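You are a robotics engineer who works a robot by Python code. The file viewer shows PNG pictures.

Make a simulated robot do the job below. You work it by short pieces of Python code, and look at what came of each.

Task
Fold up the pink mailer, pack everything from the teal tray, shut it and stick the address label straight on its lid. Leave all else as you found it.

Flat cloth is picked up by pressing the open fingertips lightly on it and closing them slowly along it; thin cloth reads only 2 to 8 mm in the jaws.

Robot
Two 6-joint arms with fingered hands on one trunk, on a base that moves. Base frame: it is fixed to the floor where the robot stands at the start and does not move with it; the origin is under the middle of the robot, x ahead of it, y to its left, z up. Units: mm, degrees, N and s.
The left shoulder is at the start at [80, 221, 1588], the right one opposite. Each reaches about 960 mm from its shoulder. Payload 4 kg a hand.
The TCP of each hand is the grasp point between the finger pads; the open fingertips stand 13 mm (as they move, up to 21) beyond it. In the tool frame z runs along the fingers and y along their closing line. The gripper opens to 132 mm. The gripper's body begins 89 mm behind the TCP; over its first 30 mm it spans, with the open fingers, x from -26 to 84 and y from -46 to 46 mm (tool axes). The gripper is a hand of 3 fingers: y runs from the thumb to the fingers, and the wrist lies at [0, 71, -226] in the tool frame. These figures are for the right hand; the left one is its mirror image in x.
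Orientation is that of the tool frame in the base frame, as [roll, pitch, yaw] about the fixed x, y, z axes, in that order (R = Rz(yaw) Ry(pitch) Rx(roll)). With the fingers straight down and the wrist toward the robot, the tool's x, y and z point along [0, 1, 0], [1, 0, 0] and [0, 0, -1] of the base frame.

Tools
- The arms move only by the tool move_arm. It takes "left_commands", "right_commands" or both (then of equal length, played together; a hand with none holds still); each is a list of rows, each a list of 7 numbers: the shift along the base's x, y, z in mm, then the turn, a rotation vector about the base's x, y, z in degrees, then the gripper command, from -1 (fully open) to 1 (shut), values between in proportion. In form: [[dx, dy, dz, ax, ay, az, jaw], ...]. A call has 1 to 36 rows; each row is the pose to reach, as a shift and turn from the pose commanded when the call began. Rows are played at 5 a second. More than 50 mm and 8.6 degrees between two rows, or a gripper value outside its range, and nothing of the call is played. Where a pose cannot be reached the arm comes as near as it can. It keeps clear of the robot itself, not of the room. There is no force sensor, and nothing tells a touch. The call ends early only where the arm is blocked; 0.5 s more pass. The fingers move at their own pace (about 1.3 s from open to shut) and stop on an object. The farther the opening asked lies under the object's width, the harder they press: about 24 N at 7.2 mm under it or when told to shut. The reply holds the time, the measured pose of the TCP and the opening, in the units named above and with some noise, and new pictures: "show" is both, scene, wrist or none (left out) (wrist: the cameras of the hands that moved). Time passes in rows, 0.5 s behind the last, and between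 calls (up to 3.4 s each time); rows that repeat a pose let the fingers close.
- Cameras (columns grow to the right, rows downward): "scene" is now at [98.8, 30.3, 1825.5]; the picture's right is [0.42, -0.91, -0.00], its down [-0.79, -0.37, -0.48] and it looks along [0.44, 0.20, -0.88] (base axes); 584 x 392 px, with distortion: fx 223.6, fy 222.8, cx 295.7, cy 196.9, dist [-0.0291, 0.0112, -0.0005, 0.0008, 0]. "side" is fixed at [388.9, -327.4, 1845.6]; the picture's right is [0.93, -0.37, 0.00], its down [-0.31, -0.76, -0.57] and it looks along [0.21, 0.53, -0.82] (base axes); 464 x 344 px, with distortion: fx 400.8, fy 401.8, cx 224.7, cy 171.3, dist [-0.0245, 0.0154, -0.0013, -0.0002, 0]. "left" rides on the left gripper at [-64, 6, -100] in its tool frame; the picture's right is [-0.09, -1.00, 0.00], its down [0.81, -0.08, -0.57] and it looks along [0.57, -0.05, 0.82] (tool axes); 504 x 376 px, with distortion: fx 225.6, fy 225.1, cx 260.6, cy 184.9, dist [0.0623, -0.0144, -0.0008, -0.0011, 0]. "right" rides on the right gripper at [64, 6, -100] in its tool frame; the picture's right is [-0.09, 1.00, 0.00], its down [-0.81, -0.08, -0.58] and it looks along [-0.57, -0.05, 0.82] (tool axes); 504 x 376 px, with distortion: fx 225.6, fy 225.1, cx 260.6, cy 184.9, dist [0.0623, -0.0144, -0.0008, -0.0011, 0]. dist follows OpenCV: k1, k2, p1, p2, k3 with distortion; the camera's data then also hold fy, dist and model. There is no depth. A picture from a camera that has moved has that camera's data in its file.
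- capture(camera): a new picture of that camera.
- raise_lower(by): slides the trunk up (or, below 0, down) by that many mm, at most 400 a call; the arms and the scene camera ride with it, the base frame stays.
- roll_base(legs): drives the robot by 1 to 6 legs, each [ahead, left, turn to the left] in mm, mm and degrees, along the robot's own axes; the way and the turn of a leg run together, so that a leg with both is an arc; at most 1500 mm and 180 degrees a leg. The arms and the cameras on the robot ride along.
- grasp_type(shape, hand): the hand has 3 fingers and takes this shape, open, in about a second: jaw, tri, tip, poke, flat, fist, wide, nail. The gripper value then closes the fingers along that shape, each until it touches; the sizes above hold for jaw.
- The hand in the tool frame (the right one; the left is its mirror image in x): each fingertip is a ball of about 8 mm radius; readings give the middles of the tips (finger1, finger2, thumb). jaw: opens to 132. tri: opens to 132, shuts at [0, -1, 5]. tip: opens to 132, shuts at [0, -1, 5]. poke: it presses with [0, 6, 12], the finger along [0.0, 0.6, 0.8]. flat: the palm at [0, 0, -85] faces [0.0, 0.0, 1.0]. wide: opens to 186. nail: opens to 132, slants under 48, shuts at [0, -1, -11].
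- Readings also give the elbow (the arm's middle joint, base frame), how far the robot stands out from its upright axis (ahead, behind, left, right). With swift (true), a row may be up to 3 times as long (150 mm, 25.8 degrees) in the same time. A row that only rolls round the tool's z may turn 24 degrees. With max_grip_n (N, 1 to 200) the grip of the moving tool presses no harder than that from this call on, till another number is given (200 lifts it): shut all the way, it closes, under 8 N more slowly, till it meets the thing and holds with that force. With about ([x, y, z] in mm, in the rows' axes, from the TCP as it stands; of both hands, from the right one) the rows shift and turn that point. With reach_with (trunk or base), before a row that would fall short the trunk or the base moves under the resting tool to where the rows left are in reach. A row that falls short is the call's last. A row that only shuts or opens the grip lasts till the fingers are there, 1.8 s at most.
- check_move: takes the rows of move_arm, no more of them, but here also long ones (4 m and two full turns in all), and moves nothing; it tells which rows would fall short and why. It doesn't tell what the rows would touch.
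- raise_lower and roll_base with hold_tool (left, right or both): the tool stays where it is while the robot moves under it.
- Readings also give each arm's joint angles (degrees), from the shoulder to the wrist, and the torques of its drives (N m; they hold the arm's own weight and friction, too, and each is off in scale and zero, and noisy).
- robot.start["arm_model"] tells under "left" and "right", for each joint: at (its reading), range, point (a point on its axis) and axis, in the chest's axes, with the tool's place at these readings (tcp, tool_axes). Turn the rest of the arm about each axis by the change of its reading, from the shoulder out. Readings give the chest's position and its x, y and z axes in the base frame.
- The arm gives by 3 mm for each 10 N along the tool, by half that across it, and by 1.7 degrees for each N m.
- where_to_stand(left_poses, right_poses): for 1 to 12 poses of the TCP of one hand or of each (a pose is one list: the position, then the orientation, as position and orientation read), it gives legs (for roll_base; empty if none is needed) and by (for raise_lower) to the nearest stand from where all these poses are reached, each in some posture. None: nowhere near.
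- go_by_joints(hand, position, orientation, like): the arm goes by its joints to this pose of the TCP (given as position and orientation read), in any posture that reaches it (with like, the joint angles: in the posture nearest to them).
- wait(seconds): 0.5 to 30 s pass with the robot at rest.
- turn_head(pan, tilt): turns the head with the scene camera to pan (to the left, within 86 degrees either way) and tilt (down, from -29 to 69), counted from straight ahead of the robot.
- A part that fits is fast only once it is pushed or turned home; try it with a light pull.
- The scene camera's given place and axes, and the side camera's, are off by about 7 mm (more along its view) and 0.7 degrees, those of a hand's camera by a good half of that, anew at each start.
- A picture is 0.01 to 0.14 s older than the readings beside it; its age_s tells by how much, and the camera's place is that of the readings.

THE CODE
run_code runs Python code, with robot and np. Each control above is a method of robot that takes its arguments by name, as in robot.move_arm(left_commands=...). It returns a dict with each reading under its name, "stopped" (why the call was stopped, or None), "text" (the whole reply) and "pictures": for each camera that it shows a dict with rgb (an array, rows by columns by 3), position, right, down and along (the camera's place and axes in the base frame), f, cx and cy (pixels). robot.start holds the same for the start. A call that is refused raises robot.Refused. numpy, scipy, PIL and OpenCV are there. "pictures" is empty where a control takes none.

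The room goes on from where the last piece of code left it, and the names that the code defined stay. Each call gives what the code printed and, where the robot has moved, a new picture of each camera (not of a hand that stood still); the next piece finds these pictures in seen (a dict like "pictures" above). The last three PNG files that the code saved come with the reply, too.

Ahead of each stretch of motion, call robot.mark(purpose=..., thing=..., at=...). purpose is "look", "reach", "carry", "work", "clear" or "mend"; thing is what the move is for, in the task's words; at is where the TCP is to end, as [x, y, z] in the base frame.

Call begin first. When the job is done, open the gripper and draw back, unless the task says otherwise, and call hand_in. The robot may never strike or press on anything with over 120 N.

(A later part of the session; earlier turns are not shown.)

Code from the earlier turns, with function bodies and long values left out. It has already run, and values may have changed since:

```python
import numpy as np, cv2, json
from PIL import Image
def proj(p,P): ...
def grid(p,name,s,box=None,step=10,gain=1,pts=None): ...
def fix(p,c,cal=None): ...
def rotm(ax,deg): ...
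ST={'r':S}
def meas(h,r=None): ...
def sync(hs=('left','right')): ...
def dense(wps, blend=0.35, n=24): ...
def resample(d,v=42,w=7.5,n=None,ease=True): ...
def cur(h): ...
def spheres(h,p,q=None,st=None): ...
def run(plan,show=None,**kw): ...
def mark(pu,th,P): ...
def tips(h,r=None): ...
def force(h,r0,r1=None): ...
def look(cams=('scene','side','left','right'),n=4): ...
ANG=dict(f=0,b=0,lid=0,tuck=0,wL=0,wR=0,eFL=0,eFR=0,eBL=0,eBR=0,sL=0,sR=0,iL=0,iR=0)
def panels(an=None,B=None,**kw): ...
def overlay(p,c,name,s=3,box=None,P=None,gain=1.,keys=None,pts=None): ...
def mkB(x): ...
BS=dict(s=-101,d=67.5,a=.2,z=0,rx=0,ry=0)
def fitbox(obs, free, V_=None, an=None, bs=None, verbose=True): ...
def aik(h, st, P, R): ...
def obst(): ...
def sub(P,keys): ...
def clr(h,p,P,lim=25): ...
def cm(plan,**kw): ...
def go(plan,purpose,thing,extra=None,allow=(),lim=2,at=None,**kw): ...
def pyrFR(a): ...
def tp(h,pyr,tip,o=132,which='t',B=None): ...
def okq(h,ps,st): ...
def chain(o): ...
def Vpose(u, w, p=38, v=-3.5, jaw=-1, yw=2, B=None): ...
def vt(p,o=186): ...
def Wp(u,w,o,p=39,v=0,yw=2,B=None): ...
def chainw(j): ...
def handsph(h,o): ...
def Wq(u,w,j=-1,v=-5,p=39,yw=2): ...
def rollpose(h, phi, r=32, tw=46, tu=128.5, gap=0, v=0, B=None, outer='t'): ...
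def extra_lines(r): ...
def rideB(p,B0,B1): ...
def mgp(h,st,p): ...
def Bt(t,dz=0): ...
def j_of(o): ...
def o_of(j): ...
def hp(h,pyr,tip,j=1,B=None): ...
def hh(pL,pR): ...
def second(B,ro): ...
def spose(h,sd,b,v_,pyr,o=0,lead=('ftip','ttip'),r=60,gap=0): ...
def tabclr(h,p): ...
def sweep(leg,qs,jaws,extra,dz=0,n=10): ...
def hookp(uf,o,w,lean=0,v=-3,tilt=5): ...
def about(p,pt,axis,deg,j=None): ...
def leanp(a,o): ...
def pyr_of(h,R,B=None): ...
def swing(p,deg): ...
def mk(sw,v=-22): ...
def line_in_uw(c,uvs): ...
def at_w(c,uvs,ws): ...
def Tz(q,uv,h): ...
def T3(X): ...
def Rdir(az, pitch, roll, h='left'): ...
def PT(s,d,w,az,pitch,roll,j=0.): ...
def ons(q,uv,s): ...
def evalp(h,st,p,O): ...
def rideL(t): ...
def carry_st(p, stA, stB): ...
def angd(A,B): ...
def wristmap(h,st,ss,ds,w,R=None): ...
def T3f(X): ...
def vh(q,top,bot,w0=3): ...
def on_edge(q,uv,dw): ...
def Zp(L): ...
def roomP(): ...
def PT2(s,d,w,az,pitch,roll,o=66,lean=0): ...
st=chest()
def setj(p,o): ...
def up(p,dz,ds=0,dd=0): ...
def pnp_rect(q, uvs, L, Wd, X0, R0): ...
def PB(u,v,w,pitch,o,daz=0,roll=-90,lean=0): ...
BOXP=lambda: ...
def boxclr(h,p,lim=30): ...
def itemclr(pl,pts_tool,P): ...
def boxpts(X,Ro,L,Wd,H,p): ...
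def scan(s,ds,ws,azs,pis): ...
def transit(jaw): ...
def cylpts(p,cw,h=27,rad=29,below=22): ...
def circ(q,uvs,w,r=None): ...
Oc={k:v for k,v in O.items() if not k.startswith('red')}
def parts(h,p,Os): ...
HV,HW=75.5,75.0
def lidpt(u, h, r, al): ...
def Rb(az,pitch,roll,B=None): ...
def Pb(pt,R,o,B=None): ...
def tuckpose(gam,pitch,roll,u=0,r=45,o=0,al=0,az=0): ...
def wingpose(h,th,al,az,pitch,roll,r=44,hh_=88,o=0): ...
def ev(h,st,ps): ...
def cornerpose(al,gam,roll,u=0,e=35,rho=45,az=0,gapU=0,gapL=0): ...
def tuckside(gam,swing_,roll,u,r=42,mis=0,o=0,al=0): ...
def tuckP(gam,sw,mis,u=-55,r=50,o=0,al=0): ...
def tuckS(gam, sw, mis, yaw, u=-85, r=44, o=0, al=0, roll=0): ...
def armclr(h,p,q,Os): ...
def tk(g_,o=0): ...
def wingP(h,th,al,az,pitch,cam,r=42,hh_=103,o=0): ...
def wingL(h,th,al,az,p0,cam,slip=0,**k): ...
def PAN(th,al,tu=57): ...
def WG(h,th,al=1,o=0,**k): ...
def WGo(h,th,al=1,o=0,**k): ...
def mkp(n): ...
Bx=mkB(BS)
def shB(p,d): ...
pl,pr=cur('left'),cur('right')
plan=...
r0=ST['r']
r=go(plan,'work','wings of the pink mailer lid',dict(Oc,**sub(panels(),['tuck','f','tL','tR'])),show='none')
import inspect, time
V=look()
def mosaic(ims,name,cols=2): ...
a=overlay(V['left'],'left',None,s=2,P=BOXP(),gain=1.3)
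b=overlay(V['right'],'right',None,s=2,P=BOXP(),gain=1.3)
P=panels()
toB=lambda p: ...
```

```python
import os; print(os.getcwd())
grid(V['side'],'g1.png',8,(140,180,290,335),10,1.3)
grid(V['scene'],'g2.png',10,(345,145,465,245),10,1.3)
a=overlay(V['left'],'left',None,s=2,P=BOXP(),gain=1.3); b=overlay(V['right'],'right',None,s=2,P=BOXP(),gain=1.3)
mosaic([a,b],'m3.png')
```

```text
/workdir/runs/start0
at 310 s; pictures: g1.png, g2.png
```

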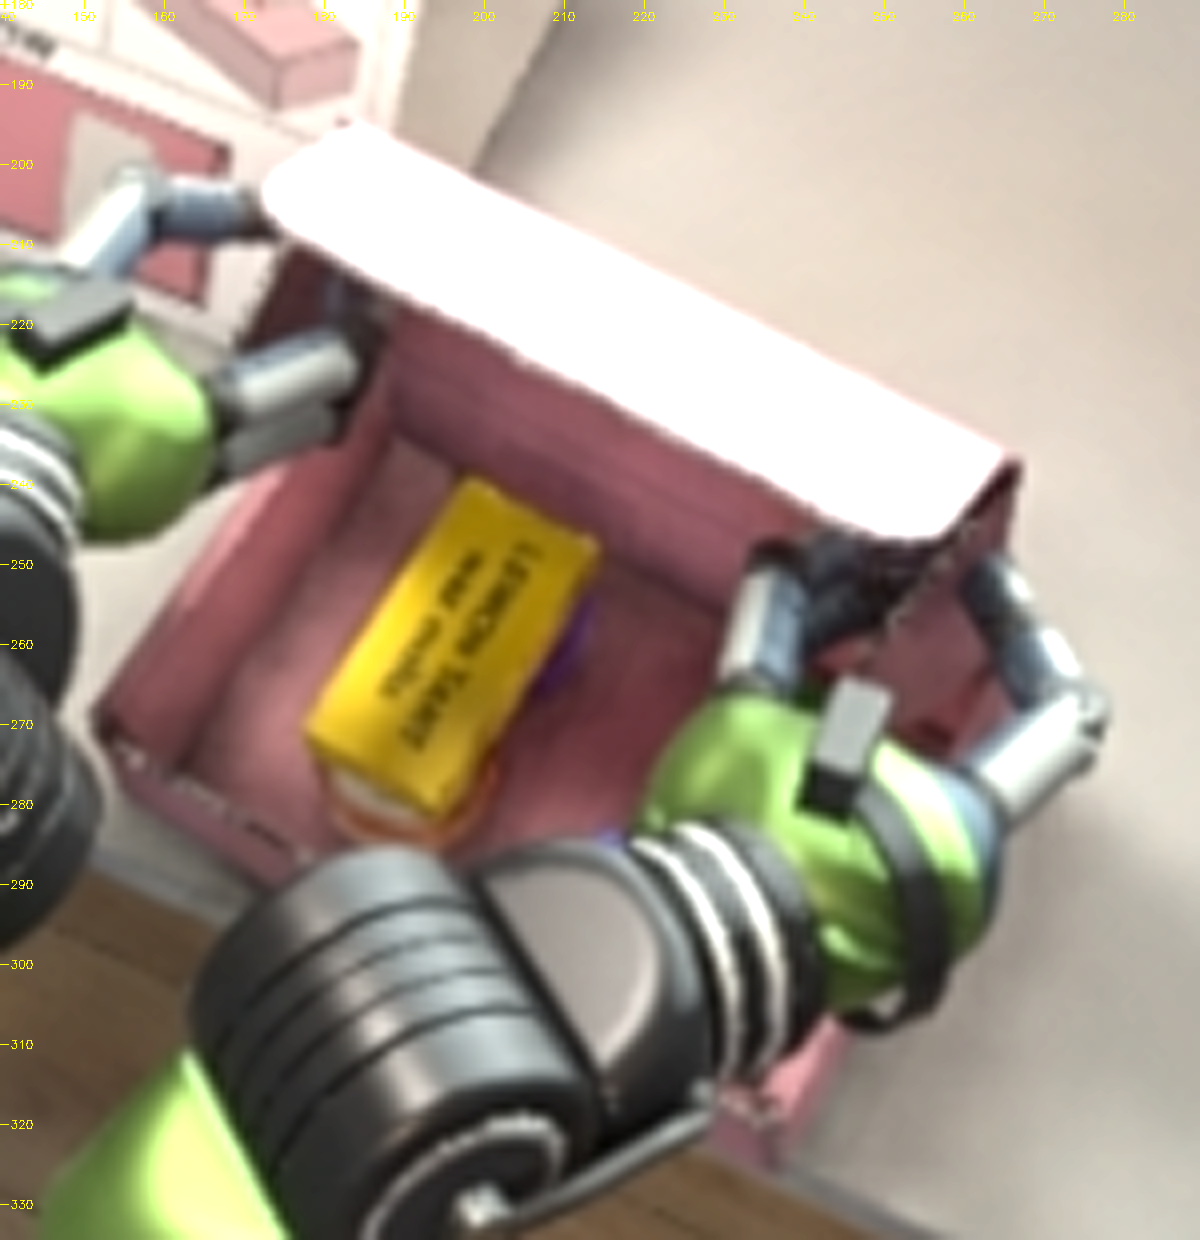

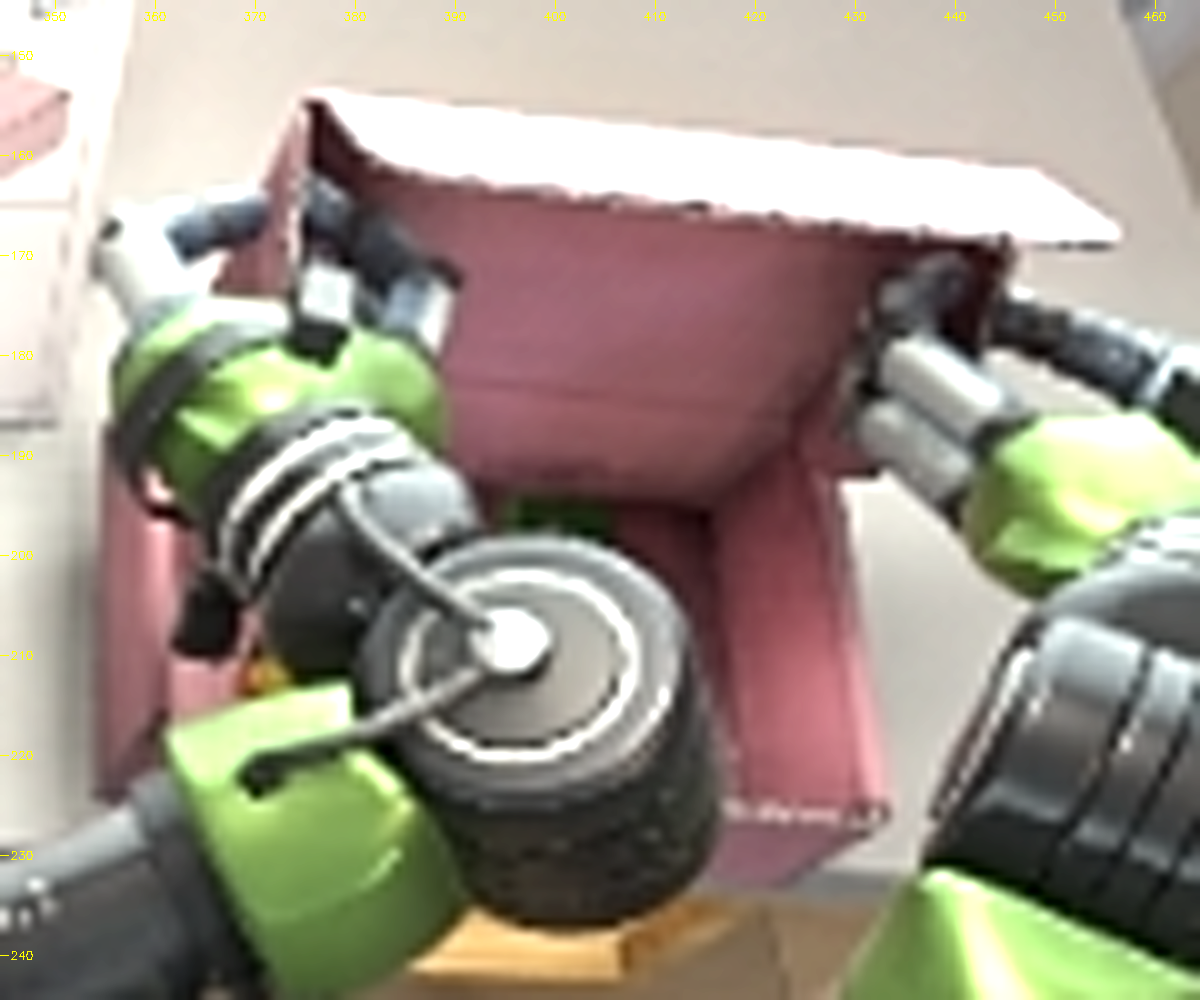

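View /workdir/runs/start0/m3.png

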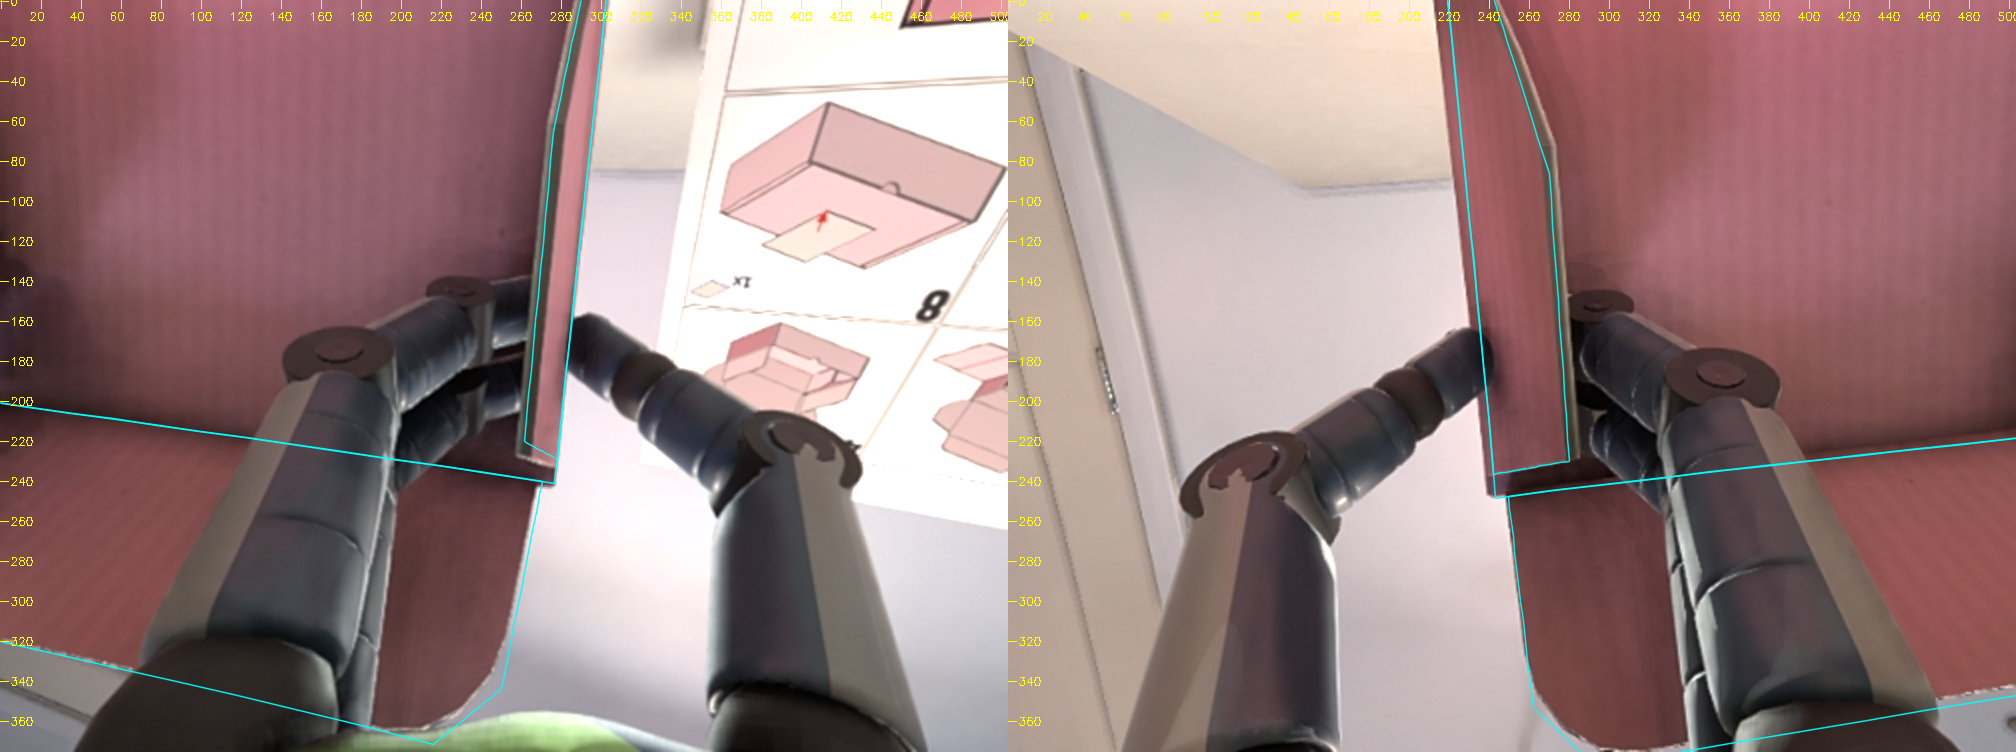

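```python
obs=[('side','tL',0,(151.2,269)),('side','lid',2,(267,237.5)),('side','lid',3,(182.5,194.5)),('side','f',1,(236,325.5)),('scene','tR',0,(433.2,224.3)),('scene','lid',3,(374.8,154.2)),('scene','f',1,(422,232.8)),
     ('left','lid',3,(277.5,242)),('right','lid',2,(240.5,247.5)),('left','wL',4,(261,227)),('right','wR',4,(281,229)),('left','wL',3,(278,62)),('right','wR',3,(271.5,73))]
an,bs=fitbox(obs,['s','d','a','lid','wL','wR'])
ANG.update(an); BS.update(bs); Bx=mkB(BS); toB=lambda p:(np.array(p)-Bx.p([0,0,0]))@Bx.R
AL0=ANG['lid']+1; print(AL0)
W0={h:cur(h) for h in ['left','right']}; Bx0=Bx; BS0=dict(BS)
def tiltp(h,al,fr=.58,du=0,dv=0,dr=0):
    P,R,j=W0[h]; c=P+R@np.array([0,0,5.]); ax=Bx0.R[:,0]; o=Bx0.p([0,HV,HW])
    c=o+rotm(ax,al-AL0)@(c-o+Bx0.R@np.array([0,-dr,0])); R=rotm(ax,fr*(al-AL0))@R
    return (c-R@np.array([0,0,5.])+Bx0.R@np.array([du,dv,0]),R,j)
for al in [AL0,10,20,30,40,47,52,56]:
  for h in ['left','right']:
    p=tiltp(h,al); pm=(p[0]+(meas(h)[0]-W0[h][0]),p[1],p[2])
    P=sub(PAN(95,al,53),['f','lid','tuck','tL','tR'])
    print(round(al),h,toB(p[0]).round(0),clr(h,pm,P,30),evalp(h,st,p,Oc))
```

```text
{'s': '-362.9±1.2', 'd': '78.1±1.8', 'a': '-4.8±0.6', 'lid': '0.7±0.8', 'wL': '88.7±1.6', 'wR': '104.2±1.8'} rms 0.50 max 2.5
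1.685870841364736
2 left [-93.  60. 180.] {'lid': -1, 'tuck': 27} (13, 103, 'card/ttip')
2 right [ 95.  53. 180.] {'lid': 3, 'tuck': 28} (25, 241, 'card/flink')
10 left [-93.  45. 177.] {'lid': -2, 'tuck': 26} (14, 114, 'card/ttip')
10 right [ 95.  38. 176.] {'lid': 3, 'tuck': 28} (24, 246, 'card/flink')
20 left [-93.  28. 171.] {'lid': -2, 'tuck': 25} (14, 125, 'card/ttip')
20 right [ 95.  21. 168.] {'lid': 2, 'tuck': 27} (25, 250, 'card/flink')
30 left [-93.  12. 161.] {'f': 27, 'lid': -3, 'tuck': 19} (14, 134, 'card/ttip')
30 right [ 95.   6. 158.] {'f': 28, 'lid': 1, 'tuck': 22} (27, 253, 'card/flink')
40 left [-93.  -2. 149.] {'f': 20, 'lid': -4, 'tuck': 11, 'tL': 26} (13, 140, 'card/ttip')
40 right [ 95.  -8. 145.] {'f': 24, 'lid': 1, 'tuck': 15} (31, 254, 'card/flink')
47 left [-93. -11. 140.] {'f': 22, 'lid': -4, 'tuck': 6, 'tL': 29} (12, 142, 'card/ttip')
47 right [ 95. -15. 134.] {'f': 27, 'lid': 0, 'tuck': 10} (35, 254, 'card/flink')
52 left [-93. -16. 132.] {'f': 24, 'lid': -5, 'tuck': 3} (11, 143, 'card/ttip')
52 right [ 95. -20. 126.] {'f': 22, 'lid': 0, 'tuck': 7} (9, 253, 'card/flink')
56 left [-93. -20. 126.] {'f': 17, 'lid': -5, 'tuck': 0} (10, 143, 'card/ftip')
56 right [ 95. -24. 120.] {'f': 14, 'lid': 0, 'tuck': 4, 'tR': 28} (-2, 252, 'card/flink')
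at 310 s; pictures: none, as the robot has not moved
```

```python
r0=ST['r']
als=[AL0+.5,AL0+2,6.5,10,13.5,17,20,22.5,24]
plan={'left':[tiltp('left',a,du=min(3.5,1.8*(i+1))) for i,a in enumerate(als)],'right':[tiltp('right',a) for a in als]}
r=go(plan,'work','pink mailer lid',lim=-3)
for h in ['left','right']: print(h,'tips',toB(tips(h)).round(1).tolist(),'dF',force(h,r0)[0].round(1))
V=look()
P=sub(PAN(97,24,53),list(BOXP()))
a=overlay(V['left'],'left',None,s=2,P=P,gain=1.3); b=overlay(V['right'],'right',None,s=2,P=P,gain=1.3)
Image.fromarray(a).save('a.png'); Image.fromarray(b).save('b.png')
a=overlay(V['side'],'side',None,s=5,box=(130,180,290,340),P=P)
b=overlay(V['scene'],'scene',None,s=6,box=(340,140,490,260),P=P)
mosaic([a,b],'m1.png')
```

```text
left 9 rows, margin [ 52.  75.  46.  80.  14. 131.] end [ -55.    9.   97.  -84. -100.  -27.] | 
right 9 rows, margin [ 99.  53.  25. 148.  65.  79.] end [  8. -13. 121. -15. -28. -86.] | 
   hand-hand 5@8
   NOT OK [('hands', (np.float64(4.633902595413517), 8))]
Traceback (most recent call last):
  File "code246", line 5, in <module>
    r=go(plan,'work','pink mailer lid',lim=-3)
  File "code88", line 2, in go
    if not guard(plan,extra,allow,lim): raise RuntimeError('guard')
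                                        ^^^^^^^^^^^^^^^^^^^^^^^^^^^
RuntimeError: guard
at 310 s; pictures: none, as the robot has not moved
```

```python
print(cm(plan))
def hh(pl,pr):
    ql,ok=aik('left',st,pl[0][None],pl[1][None]); qr,ok2=aik('right',st,pr[0][None],pr[1][None])
    cl,rl,nl=spheres('left',pl,ql[0],st); cr,rr,nr=spheres('right',pr,qr[0],st)
    D=np.linalg.norm(cl[:,None]-cr[None],axis=2)-rl[:,None]-rr[None]; i,j=np.unravel_index(D.argmin(),D.shape)
    return round(D[i,j]),nl[i],rl[i],nr[j],rr[j],toB(cl[i]).round(0),toB(cr[j]).round(0)
print('meas',hh(meas('left')+(1,),meas('right')+(1,)))
for al in [AL0,12,24,36,47]: print(al,hh(tiltp('left',al,du=3.5),tiltp('right',al)))
full={'left':[tiltp('left',a,du=3.5) for a in np.linspace(3,48,12)],'right':[tiltp('right',a) for a in np.linspace(3,48,12)]}
print(cm(full))
grid(V['side'],'g1.png',6,(90,190,290,344),10,1.2)
```

```text
every row is in reach
left fingertips at the last pose, as now bent (base frame): [[456.0, 118.0, 974.0], [460.0, 118.0, 998.0], [452.0, 133.0, 987.0]]
right fingertips at the last pose, as now bent (base frame): [[570.0, -30.0, 971.0], [571.0, -29.0, 995.0], [581.0, -41.0, 984.0]]
meas (14, 'wrist', np.float64(62.0), 'wrist', np.float64(62.0), array([ -80., -158.,  276.]), array([  58., -160.,  278.]))
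1.685870841364736 (7, 'wrist', np.float64(62.0), 'wrist', np.float64(62.0), array([ -74., -155.,  280.]), array([  56., -159.,  279.]))
12 (7, 'wrist', np.float64(62.0), 'wrist', np.float64(62.0), array([ -74., -182.,  252.]), array([  56., -186.,  251.]))
24 (5, 'wrist', np.float64(62.0), 'arm', np.float64(55.0), array([ -74., -210.,  216.]), array([  42., -244.,  206.]))
36 (3, 'wrist', np.float64(62.0), 'arm', np.float64(55.0), array([ -74., -232.,  175.]), array([  41., -265.,  168.]))
47 (1, 'wrist', np.float64(62.0), 'arm', np.float64(55.0), array([ -74., -247.,  133.]), array([  15., -324.,  134.]))
right hand would fall short: row 12 (row 12: the arm can't take that pose from this posture; short by 5.0 mm and 1.0 degrees; another posture of the arm reaches the last pose; with reach_with the robot looks for a place from which the rows are in reach)
left fingertips at the last pose, as now bent (base frame): [[433.0, 99.0, 945.0], [432.0, 96.0, 969.0], [426.0, 112.0, 959.0]]
right fingertips at the last pose, as now bent (base frame): [[548.0, -47.0, 940.0], [545.0, -50.0, 964.0], [557.0, -60.0, 953.0]]
at 310 s; pictures: scene, side, g1.png
```

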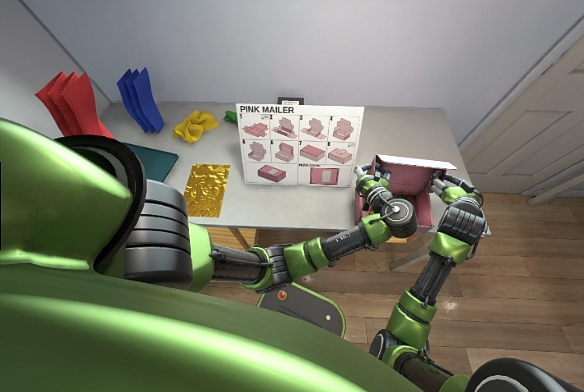

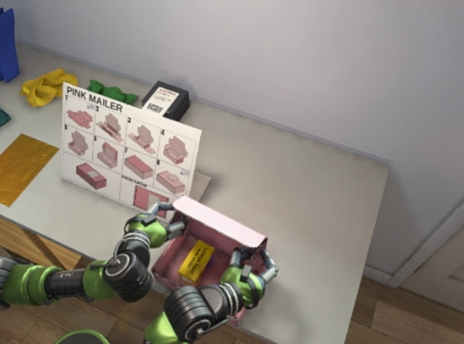

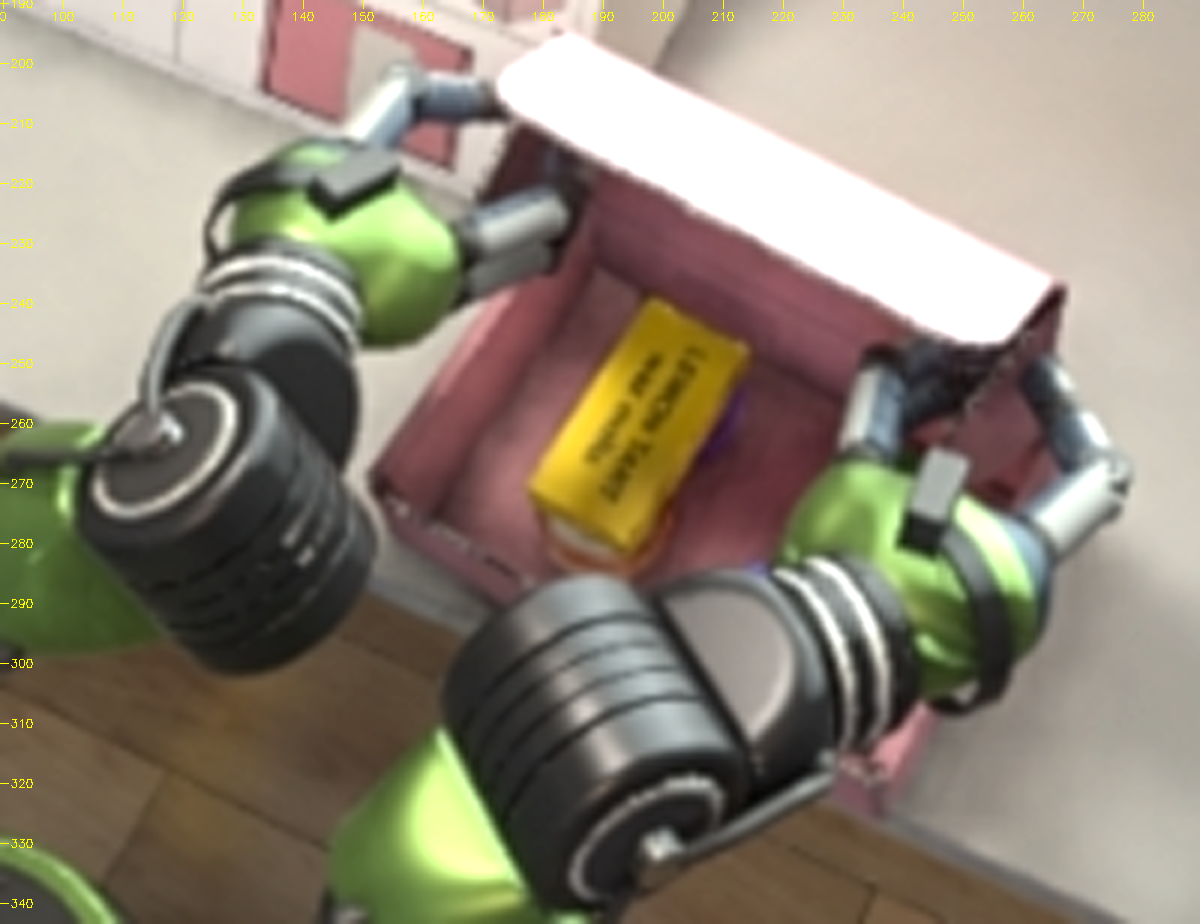

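```python
sm=lambda x:(lambda t:t*t*(3-2*t))(np.clip(x,0,1))
DV=lambda a: 22*sm((a-24)/(48-24))
for fr in [.58,.5,.42]:
    als=np.linspace(3,48,10)
    R_=[tiltp('right',a,fr,dv=DV(a)) for a in als]; L_=[tiltp('left',a,.58,du=3.5,dv=DV(a)) for a in als]
    m,q=ev('right',st,R_); print(fr,m); print(q[-4:].tolist()); print(cm({'left':L_,'right':R_}).split('\n')[0][:200])
    p=tiltp('right',48,fr); print(clr('right',p,sub(PAN(95,48,53),['f','lid','tuck','tL','tR']),30),hh(L_[-1],R_[-1])[:5])
print(ev('left',st,L_))
```

```text
0.58 [24, 24, 24, 24, 25, 27, 29, 32, 35, 38]
[[9, -15, 118, -19, -18, -79], [10, -15, 115, -27, -12, -69], [10, -16, 112, -45, -8, -49], [10, -16, 109, -94, -5, 1]]
right hand would fall short: row 10 (row 10: the arm can't take that pose from this posture; short by 5.0 mm and 2.0 degrees; another posture of the arm reaches the last pose; with reach_with the robo
{'f': 25, 'lid': -2, 'tuck': 8} (3, 'wrist', np.float64(62.0), 'arm', np.float64(55.0))
0.5 [24, 24, 24, 24, 25, 26, 28, 30, 33, 35]
[[9, -15, 119, -16, -21, -83], [9, -15, 117, -20, -17, -77], [10, -16, 114, -28, -12, -68], [10, -16, 111, -44, -7, -51]]
every row is in reach
{'f': 30, 'lid': -2, 'tuck': 3} (4, 'wrist', np.float64(62.0), 'arm', np.float64(55.0))
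0.42 [24, 24, 23, 23, 24, 25, 26, 28, 31, 33]
[[9, -14, 120, -15, -25, -86], [9, -15, 118, -17, -21, -82], [9, -15, 116, -20, -17, -78], [10, -16, 114, -26, -12, -71]]
every row is in reach
{'lid': -3, 'tuck': -3} (6, 'wrist', np.float64(62.0), 'arm', np.float64(55.0))
([13, 14, 14, 14, 14, 14, 14, 15, 15, 14], array([[ -49,   15,  101,  -74, -101,  -40],
       [ -50,   13,  100,  -77, -101,  -37],
       [ -52,   12,  100,  -79, -101,  -34],
       [ -53,   11,   99,  -82, -100,  -31],
       [ -55,   10,   98,  -84, -100,  -28],
       [ -56,    9,   96,  -87, -100,  -24],
       [ -56,    8,   94,  -89, -100,  -20],
       [ -56,    8,   91,  -91, -100,  -17],
       [ -56,    8,   88,  -93, -100,  -13],
       [ -57,    8,   85,  -95, -100,   -9]]))
at 310 s; pictures: scene, side
```

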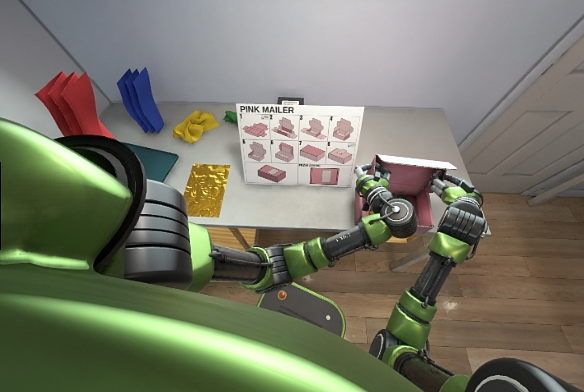

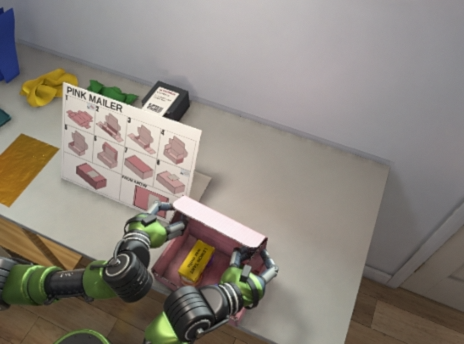

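```python
r0=ST['r']
als=[AL0+.5,AL0+2,6.5,10,13.5,17,20,22.5,24]
plan={'left':[tiltp('left',a,du=min(3.5,1.8*(i+1))) for i,a in enumerate(als)],'right':[tiltp('right',a,.5) for a in als]}
assert 'every row is in reach' in cm(plan)
mark('work','pink mailer lid',plan['left'][-1][0]); r=run(plan)
for h in ['left','right']: print(h,'tips',toB(tips(h)).round(1).tolist(),'dF',force(h,r0)[0].round(1), toB(cur(h)[0]).round(1), toB(meas(h)[0]).round(1))
V=look()
def show4(P,sb=(130,180,290,340),cb=(340,140,490,260),g=1.3):
    a=overlay(V['left'],'left',None,s=2,P=P,gain=g); b=overlay(V['right'],'right',None,s=2,P=P,gain=g)
    Image.fromarray(a).save('a.png'); Image.fromarray(b).save('b.png')
    a=overlay(V['side'],'side',None,s=5,box=sb,P=P); b=overlay(V['scene'],'scene',None,s=6,box=cb,P=P)
    mosaic([a,b],'m1.png')
KB=list(BOXP())
show4(sub(PAN(97,24,53),KB))
```

```text
left T [-456.5  104.8  987.2] err [-5.4  3.  -0. ] rot 1.0 open 13.0 q [ -55.    9.   98.  -85. -102.  -26.]
right T [-264.6   83.   987.3] err [ 0.2 -2.6  3.1] rot 0.8 open 12.4 q [  9. -13. 123. -14. -30. -87.]
left tips [[-97.1, 18.9, 155.9], [-96.3, 21.0, 179.5], [-112.8, 25.3, 168.0]] dF [ 0.8 -1.4 -3.4] [-89.8  21.1 167.4] [-95.5  18.8 167.4]
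right tips [[96.2, 13.7, 154.0], [96.9, 14.7, 179.2], [112.9, 15.2, 168.0]] dF [ -7.1 -16.7  -6.3] [ 95.4  14.6 164.4] [ 97.6  13.2 167.5]
at 312 s; pictures: scene, right, left, side, a.png, b.png, m1.png
```

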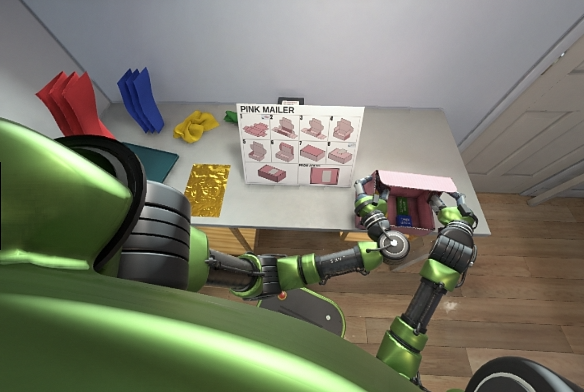

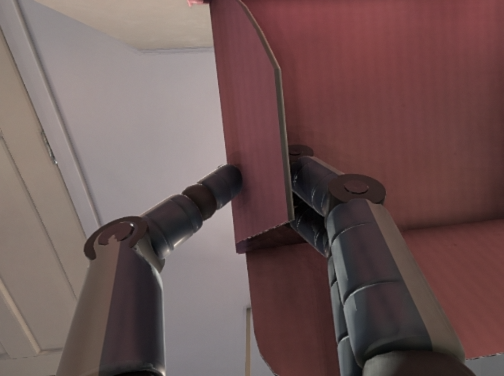

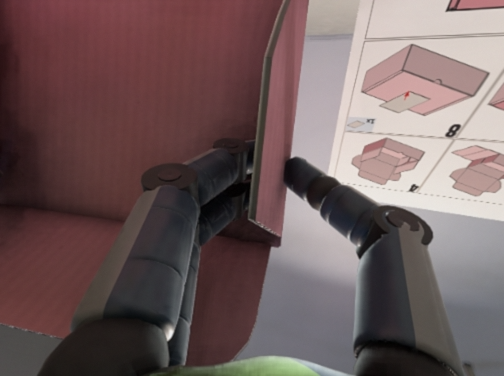

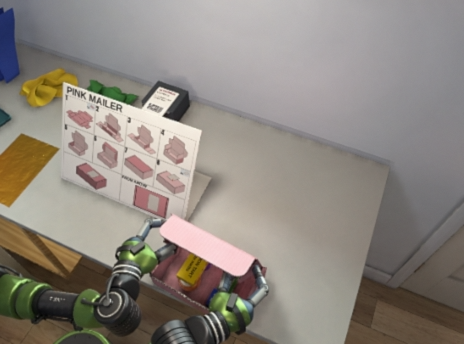

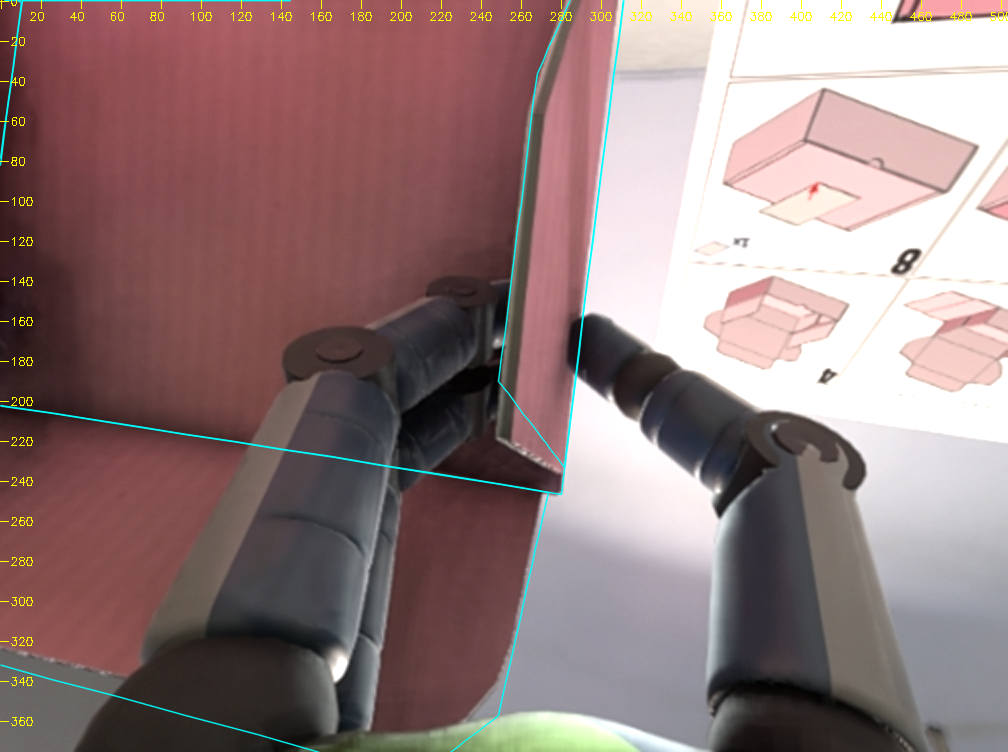

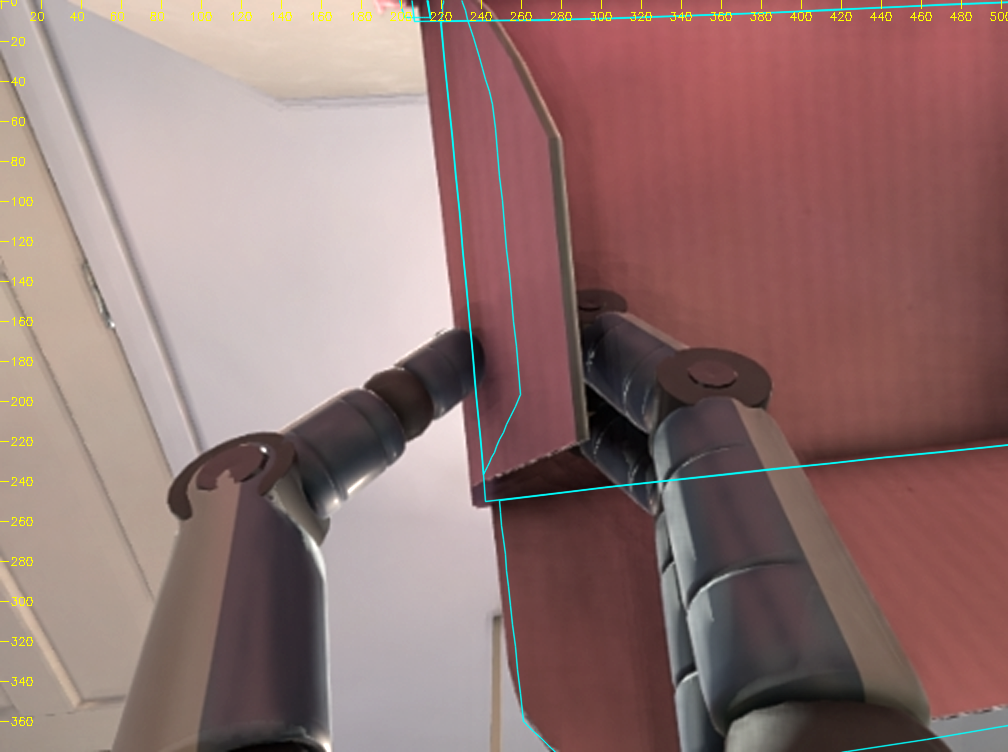

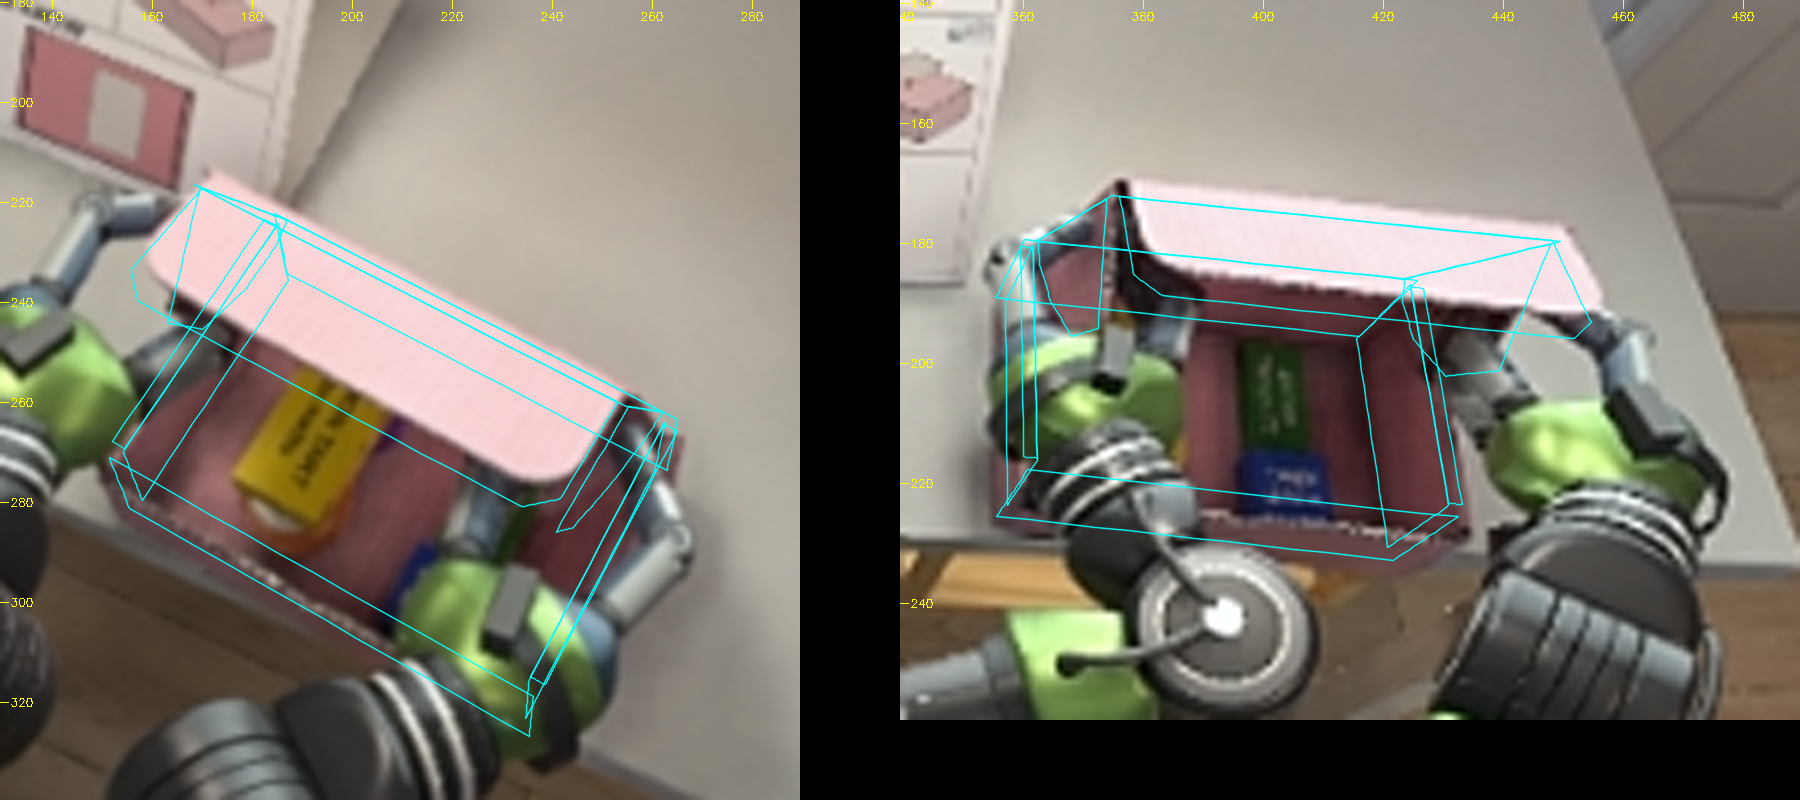

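```python
obs=[('side','lid',2,(255.5,257)),('side','lid',3,(171.5,213.3)),('scene','lid',3,(376,169.5)),('scene','tR',0,(434.5,226.5)),('scene','f',1,(423,234.5)),('scene','f',3,(355,227.5)),('side','tR',1,(267,265.5)),('side','tL',0,(149.5,272.5)),
     ('left','lid',3,(280,246)),('right','lid',2,(237,253)),('left','wL',4,(251,218)),('right','wR',4,(291,220)),('left','wL',3,(268.5,57)),('right','wR',3,(277,69))]
an,bs=fitbox(obs,['s','d','a','lid','wL','wR'])
an2,bs2=fitbox(obs,['s','d','a','lid','wL','wR','b','z','rx'])
ANG.update(an); BS.update(bs); Bx=mkB(BS); toB=lambda p:(np.array(p)-Bx.p([0,0,0]))@Bx.R
for h in ['left','right']: print(h,'tips',toB(tips(h)).round(1).tolist())
show4(BOXP())
```

```text
{'s': '-361.9±1.2', 'd': '69.8±1.4', 'a': '-4.6±0.6', 'lid': '17.6±0.7', 'wL': '94.2±1.6', 'wR': '108.4±1.8'} rms 1.48 max 8.5
{'s': '-361.8±1.4', 'd': '70.5±4.0', 'a': '-4.6±0.6', 'lid': '14.6±5.2', 'wL': '94.0±1.6', 'wR': '108.3±1.9', 'b': '92.2±3.9', 'z': '-2.9±2.7', 'rx': '0.8±2.0'} rms 1.36 max 7.9
left tips [[-98.8, 27.4, 155.9], [-97.9, 29.5, 179.5], [-114.5, 33.9, 168.0]]
right tips [[94.5, 21.6, 154.0], [95.2, 22.6, 179.2], [111.3, 23.0, 168.0]]
at 312 s; pictures: a.png, b.png, m1.png
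```

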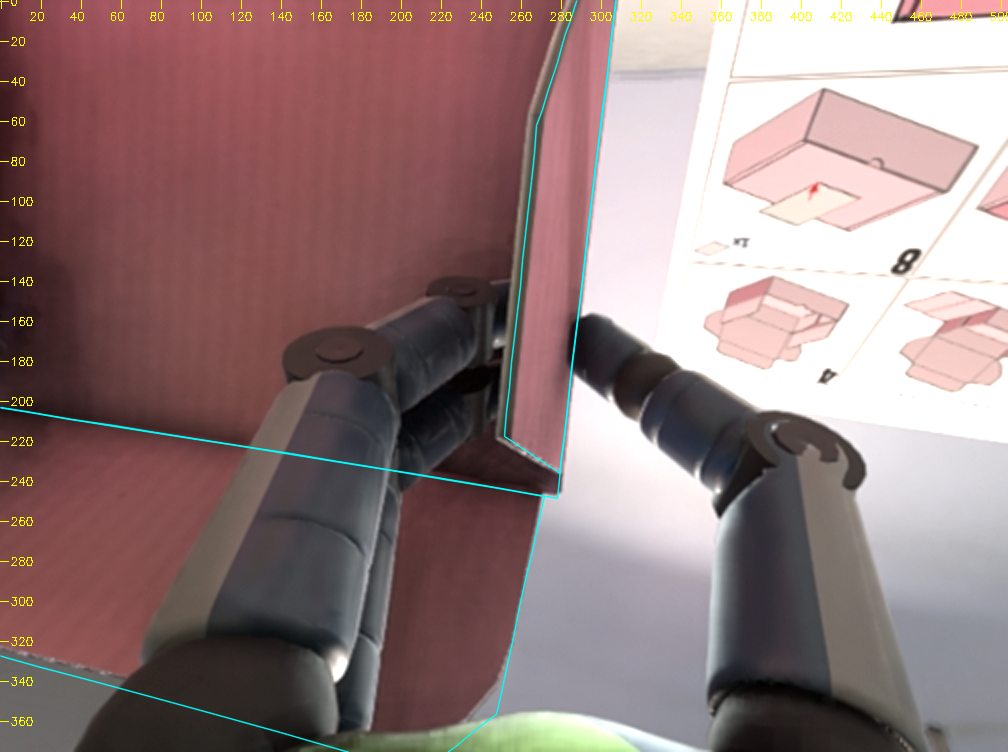

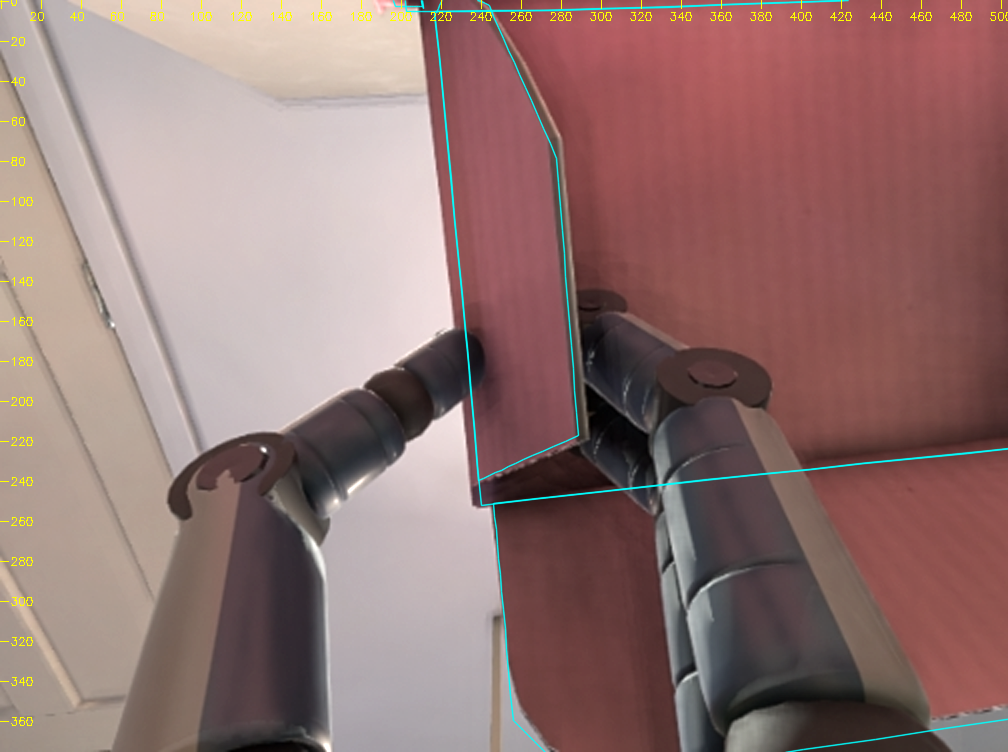

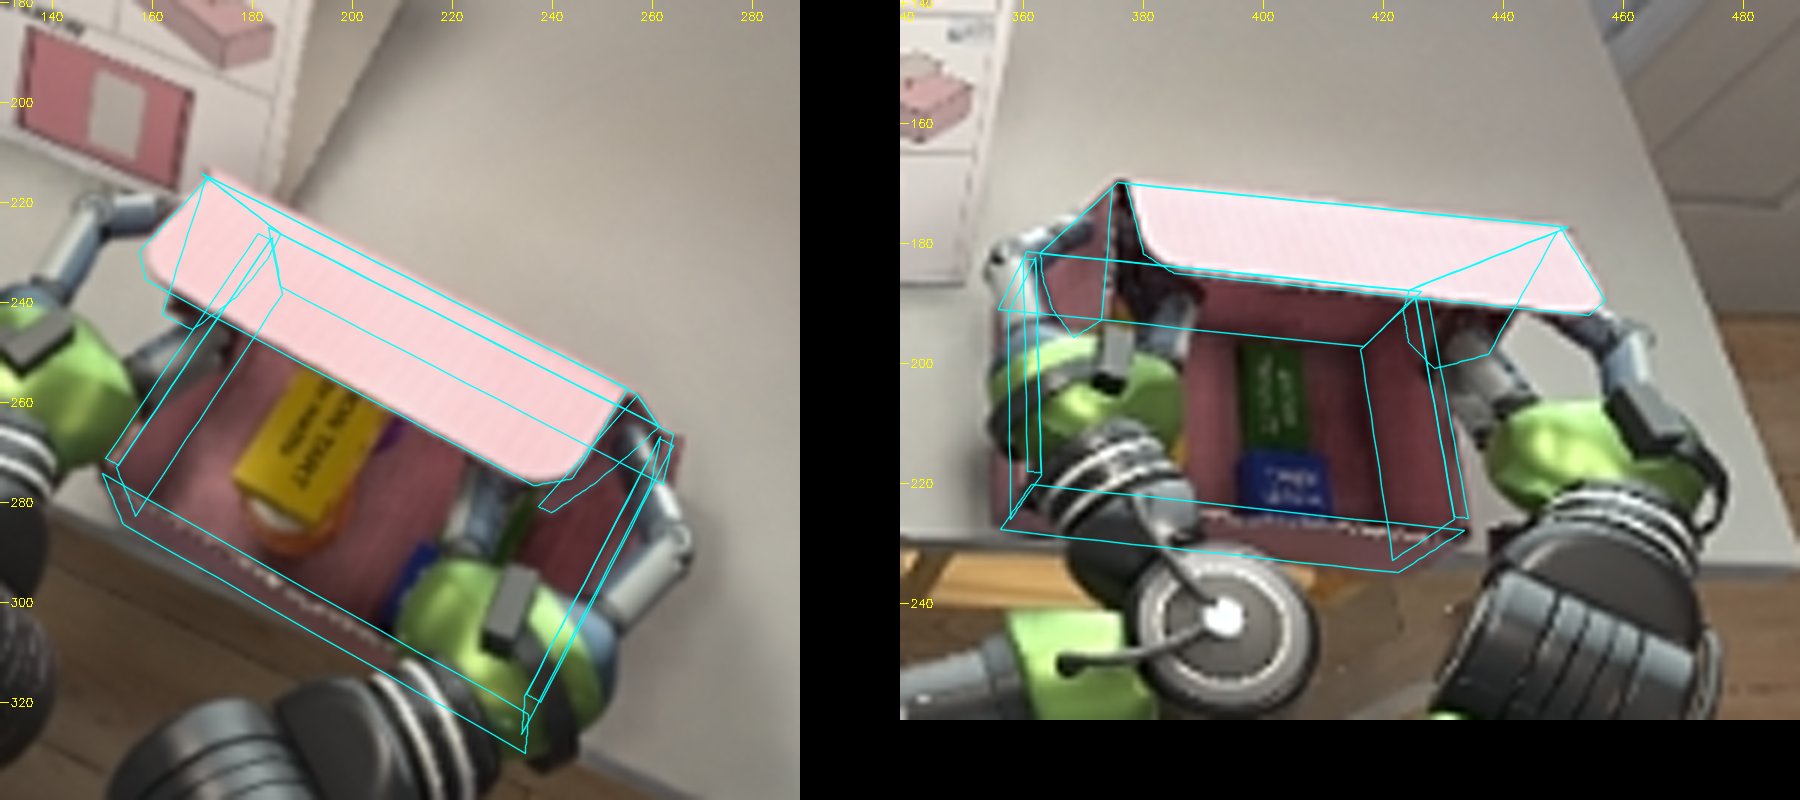

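```python
AL0=ANG['lid']+1; W0={h:cur(h) for h in ['left','right']}; Bx0=Bx; BS0=dict(BS)
seq=[(20.5,0),(24,0),(28,0),(32,0),(36,0),(40,0),(43.5,1),(46,4),(47.5,9),(48.5,16),(49,23),(49,29),(49,32)]
plan={'left':[tiltp('left',a,.42,dv=d) for a,d in seq],'right':[tiltp('right',a,.36,dv=d) for a,d in seq]}
print(cm(plan).split('\n')[0]); print(ev('right',st,plan['right'])[1][-8:].tolist(),ev('left',st,plan['left'])[0])
print([hh(a,b)[0] for a,b in zip(plan['left'],plan['right'])])
for h,fr in [('left',.42),('right',.36)]:
    for a in (36,49): print(h,a,clr(h,tiltp(h,a,fr),sub(PAN(95,a,53),['f','lid','tuck','tL','tR']),30),evalp(h,st,tiltp(h,a,fr,dv=32*(a>40)),Oc))
```

```text
every row is in reach
[[12, -19, 117, -15, -13, -82], [12, -19, 116, -17, -10, -79], [12, -19, 115, -21, -8, -75], [12, -19, 114, -27, -7, -69], [11, -18, 113, -33, -7, -62], [10, -17, 112, -38, -7, -57], [10, -16, 111, -41, -8, -54], [10, -16, 111, -42, -8, -53]] [14, 14, 13, 13, 12, 12, 11, 11, 12, 13, 13, 14, 15]
[4, 4, 3, 3, 2, 1, 0, 1, 1, 2, 3, 3, 4]
left 36 {'f': 16, 'lid': -5, 'tuck': 16, 'tL': 21} (12, 143, 'card/ttip')
left 49 {'f': 19, 'lid': -7, 'tuck': 4, 'tL': 27} (15, 121, 'card/ttip')
right 36 {'f': 25, 'lid': 1, 'tuck': 17} (28, 257, 'card/flink')
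right 49 {'lid': -1, 'tuck': 4} (36, 241, 'card/flink')
at 312 s; pictures: scene, side
```

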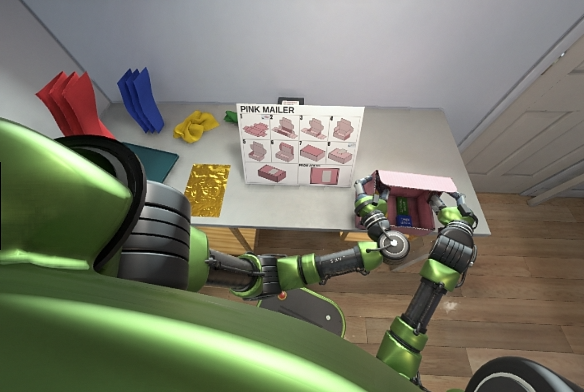

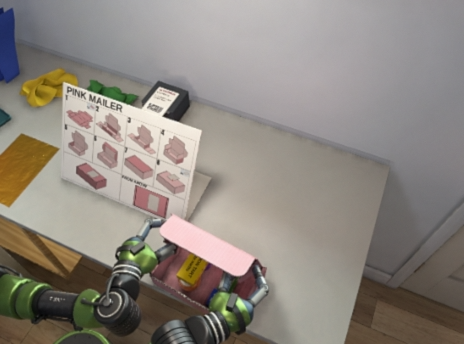

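```python
r0=ST['r']
mark('work','pink mailer lid',plan['left'][-1][0]); r=run(plan)
BS['s']+=32*np.sin(np.radians(4.6)); BS['d']+=32; Bx=mkB(BS); ANG['lid']=48
for h in ['left','right']: print(h,'tips',toB(tips(h)).round(1).tolist(),'dF',force(h,r0)[0].round(1), toB(cur(h)[0]).round(1), toB(meas(h)[0]).round(1))
V=look(); show4(BOXP())
```

```text
left T [-458.2   93.6  952.8] err [-8.   2.   0.1] rot 1.2 open 13.0 q [ -57.    7.   85.  -94. -101.   -8.]
right T [-265.8   75.1  951.5] err [-1.6 -3.3  4.8] rot 0.7 open 13.0 q [ 10. -16. 112. -41.  -8. -54.]
left tips [[-98.6, -12.5, 120.5], [-98.6, -17.8, 145.0], [-114.2, -11.1, 135.3]] dF [-1.8  3.3  1.9] [-91.4 -11.1 132.9] [-97.9 -16.1 133. ]
right tips [[91.7, -15.0, 119.4], [95.6, -19.1, 143.1], [110.5, -17.2, 133.5]] dF [-2.2  2.8 -2.2] [ 93.8 -15.7 126.9] [ 95.3 -19.  131.7]
at 315 s; pictures: scene, right, left, side, a.png, b.png, m1.png
```

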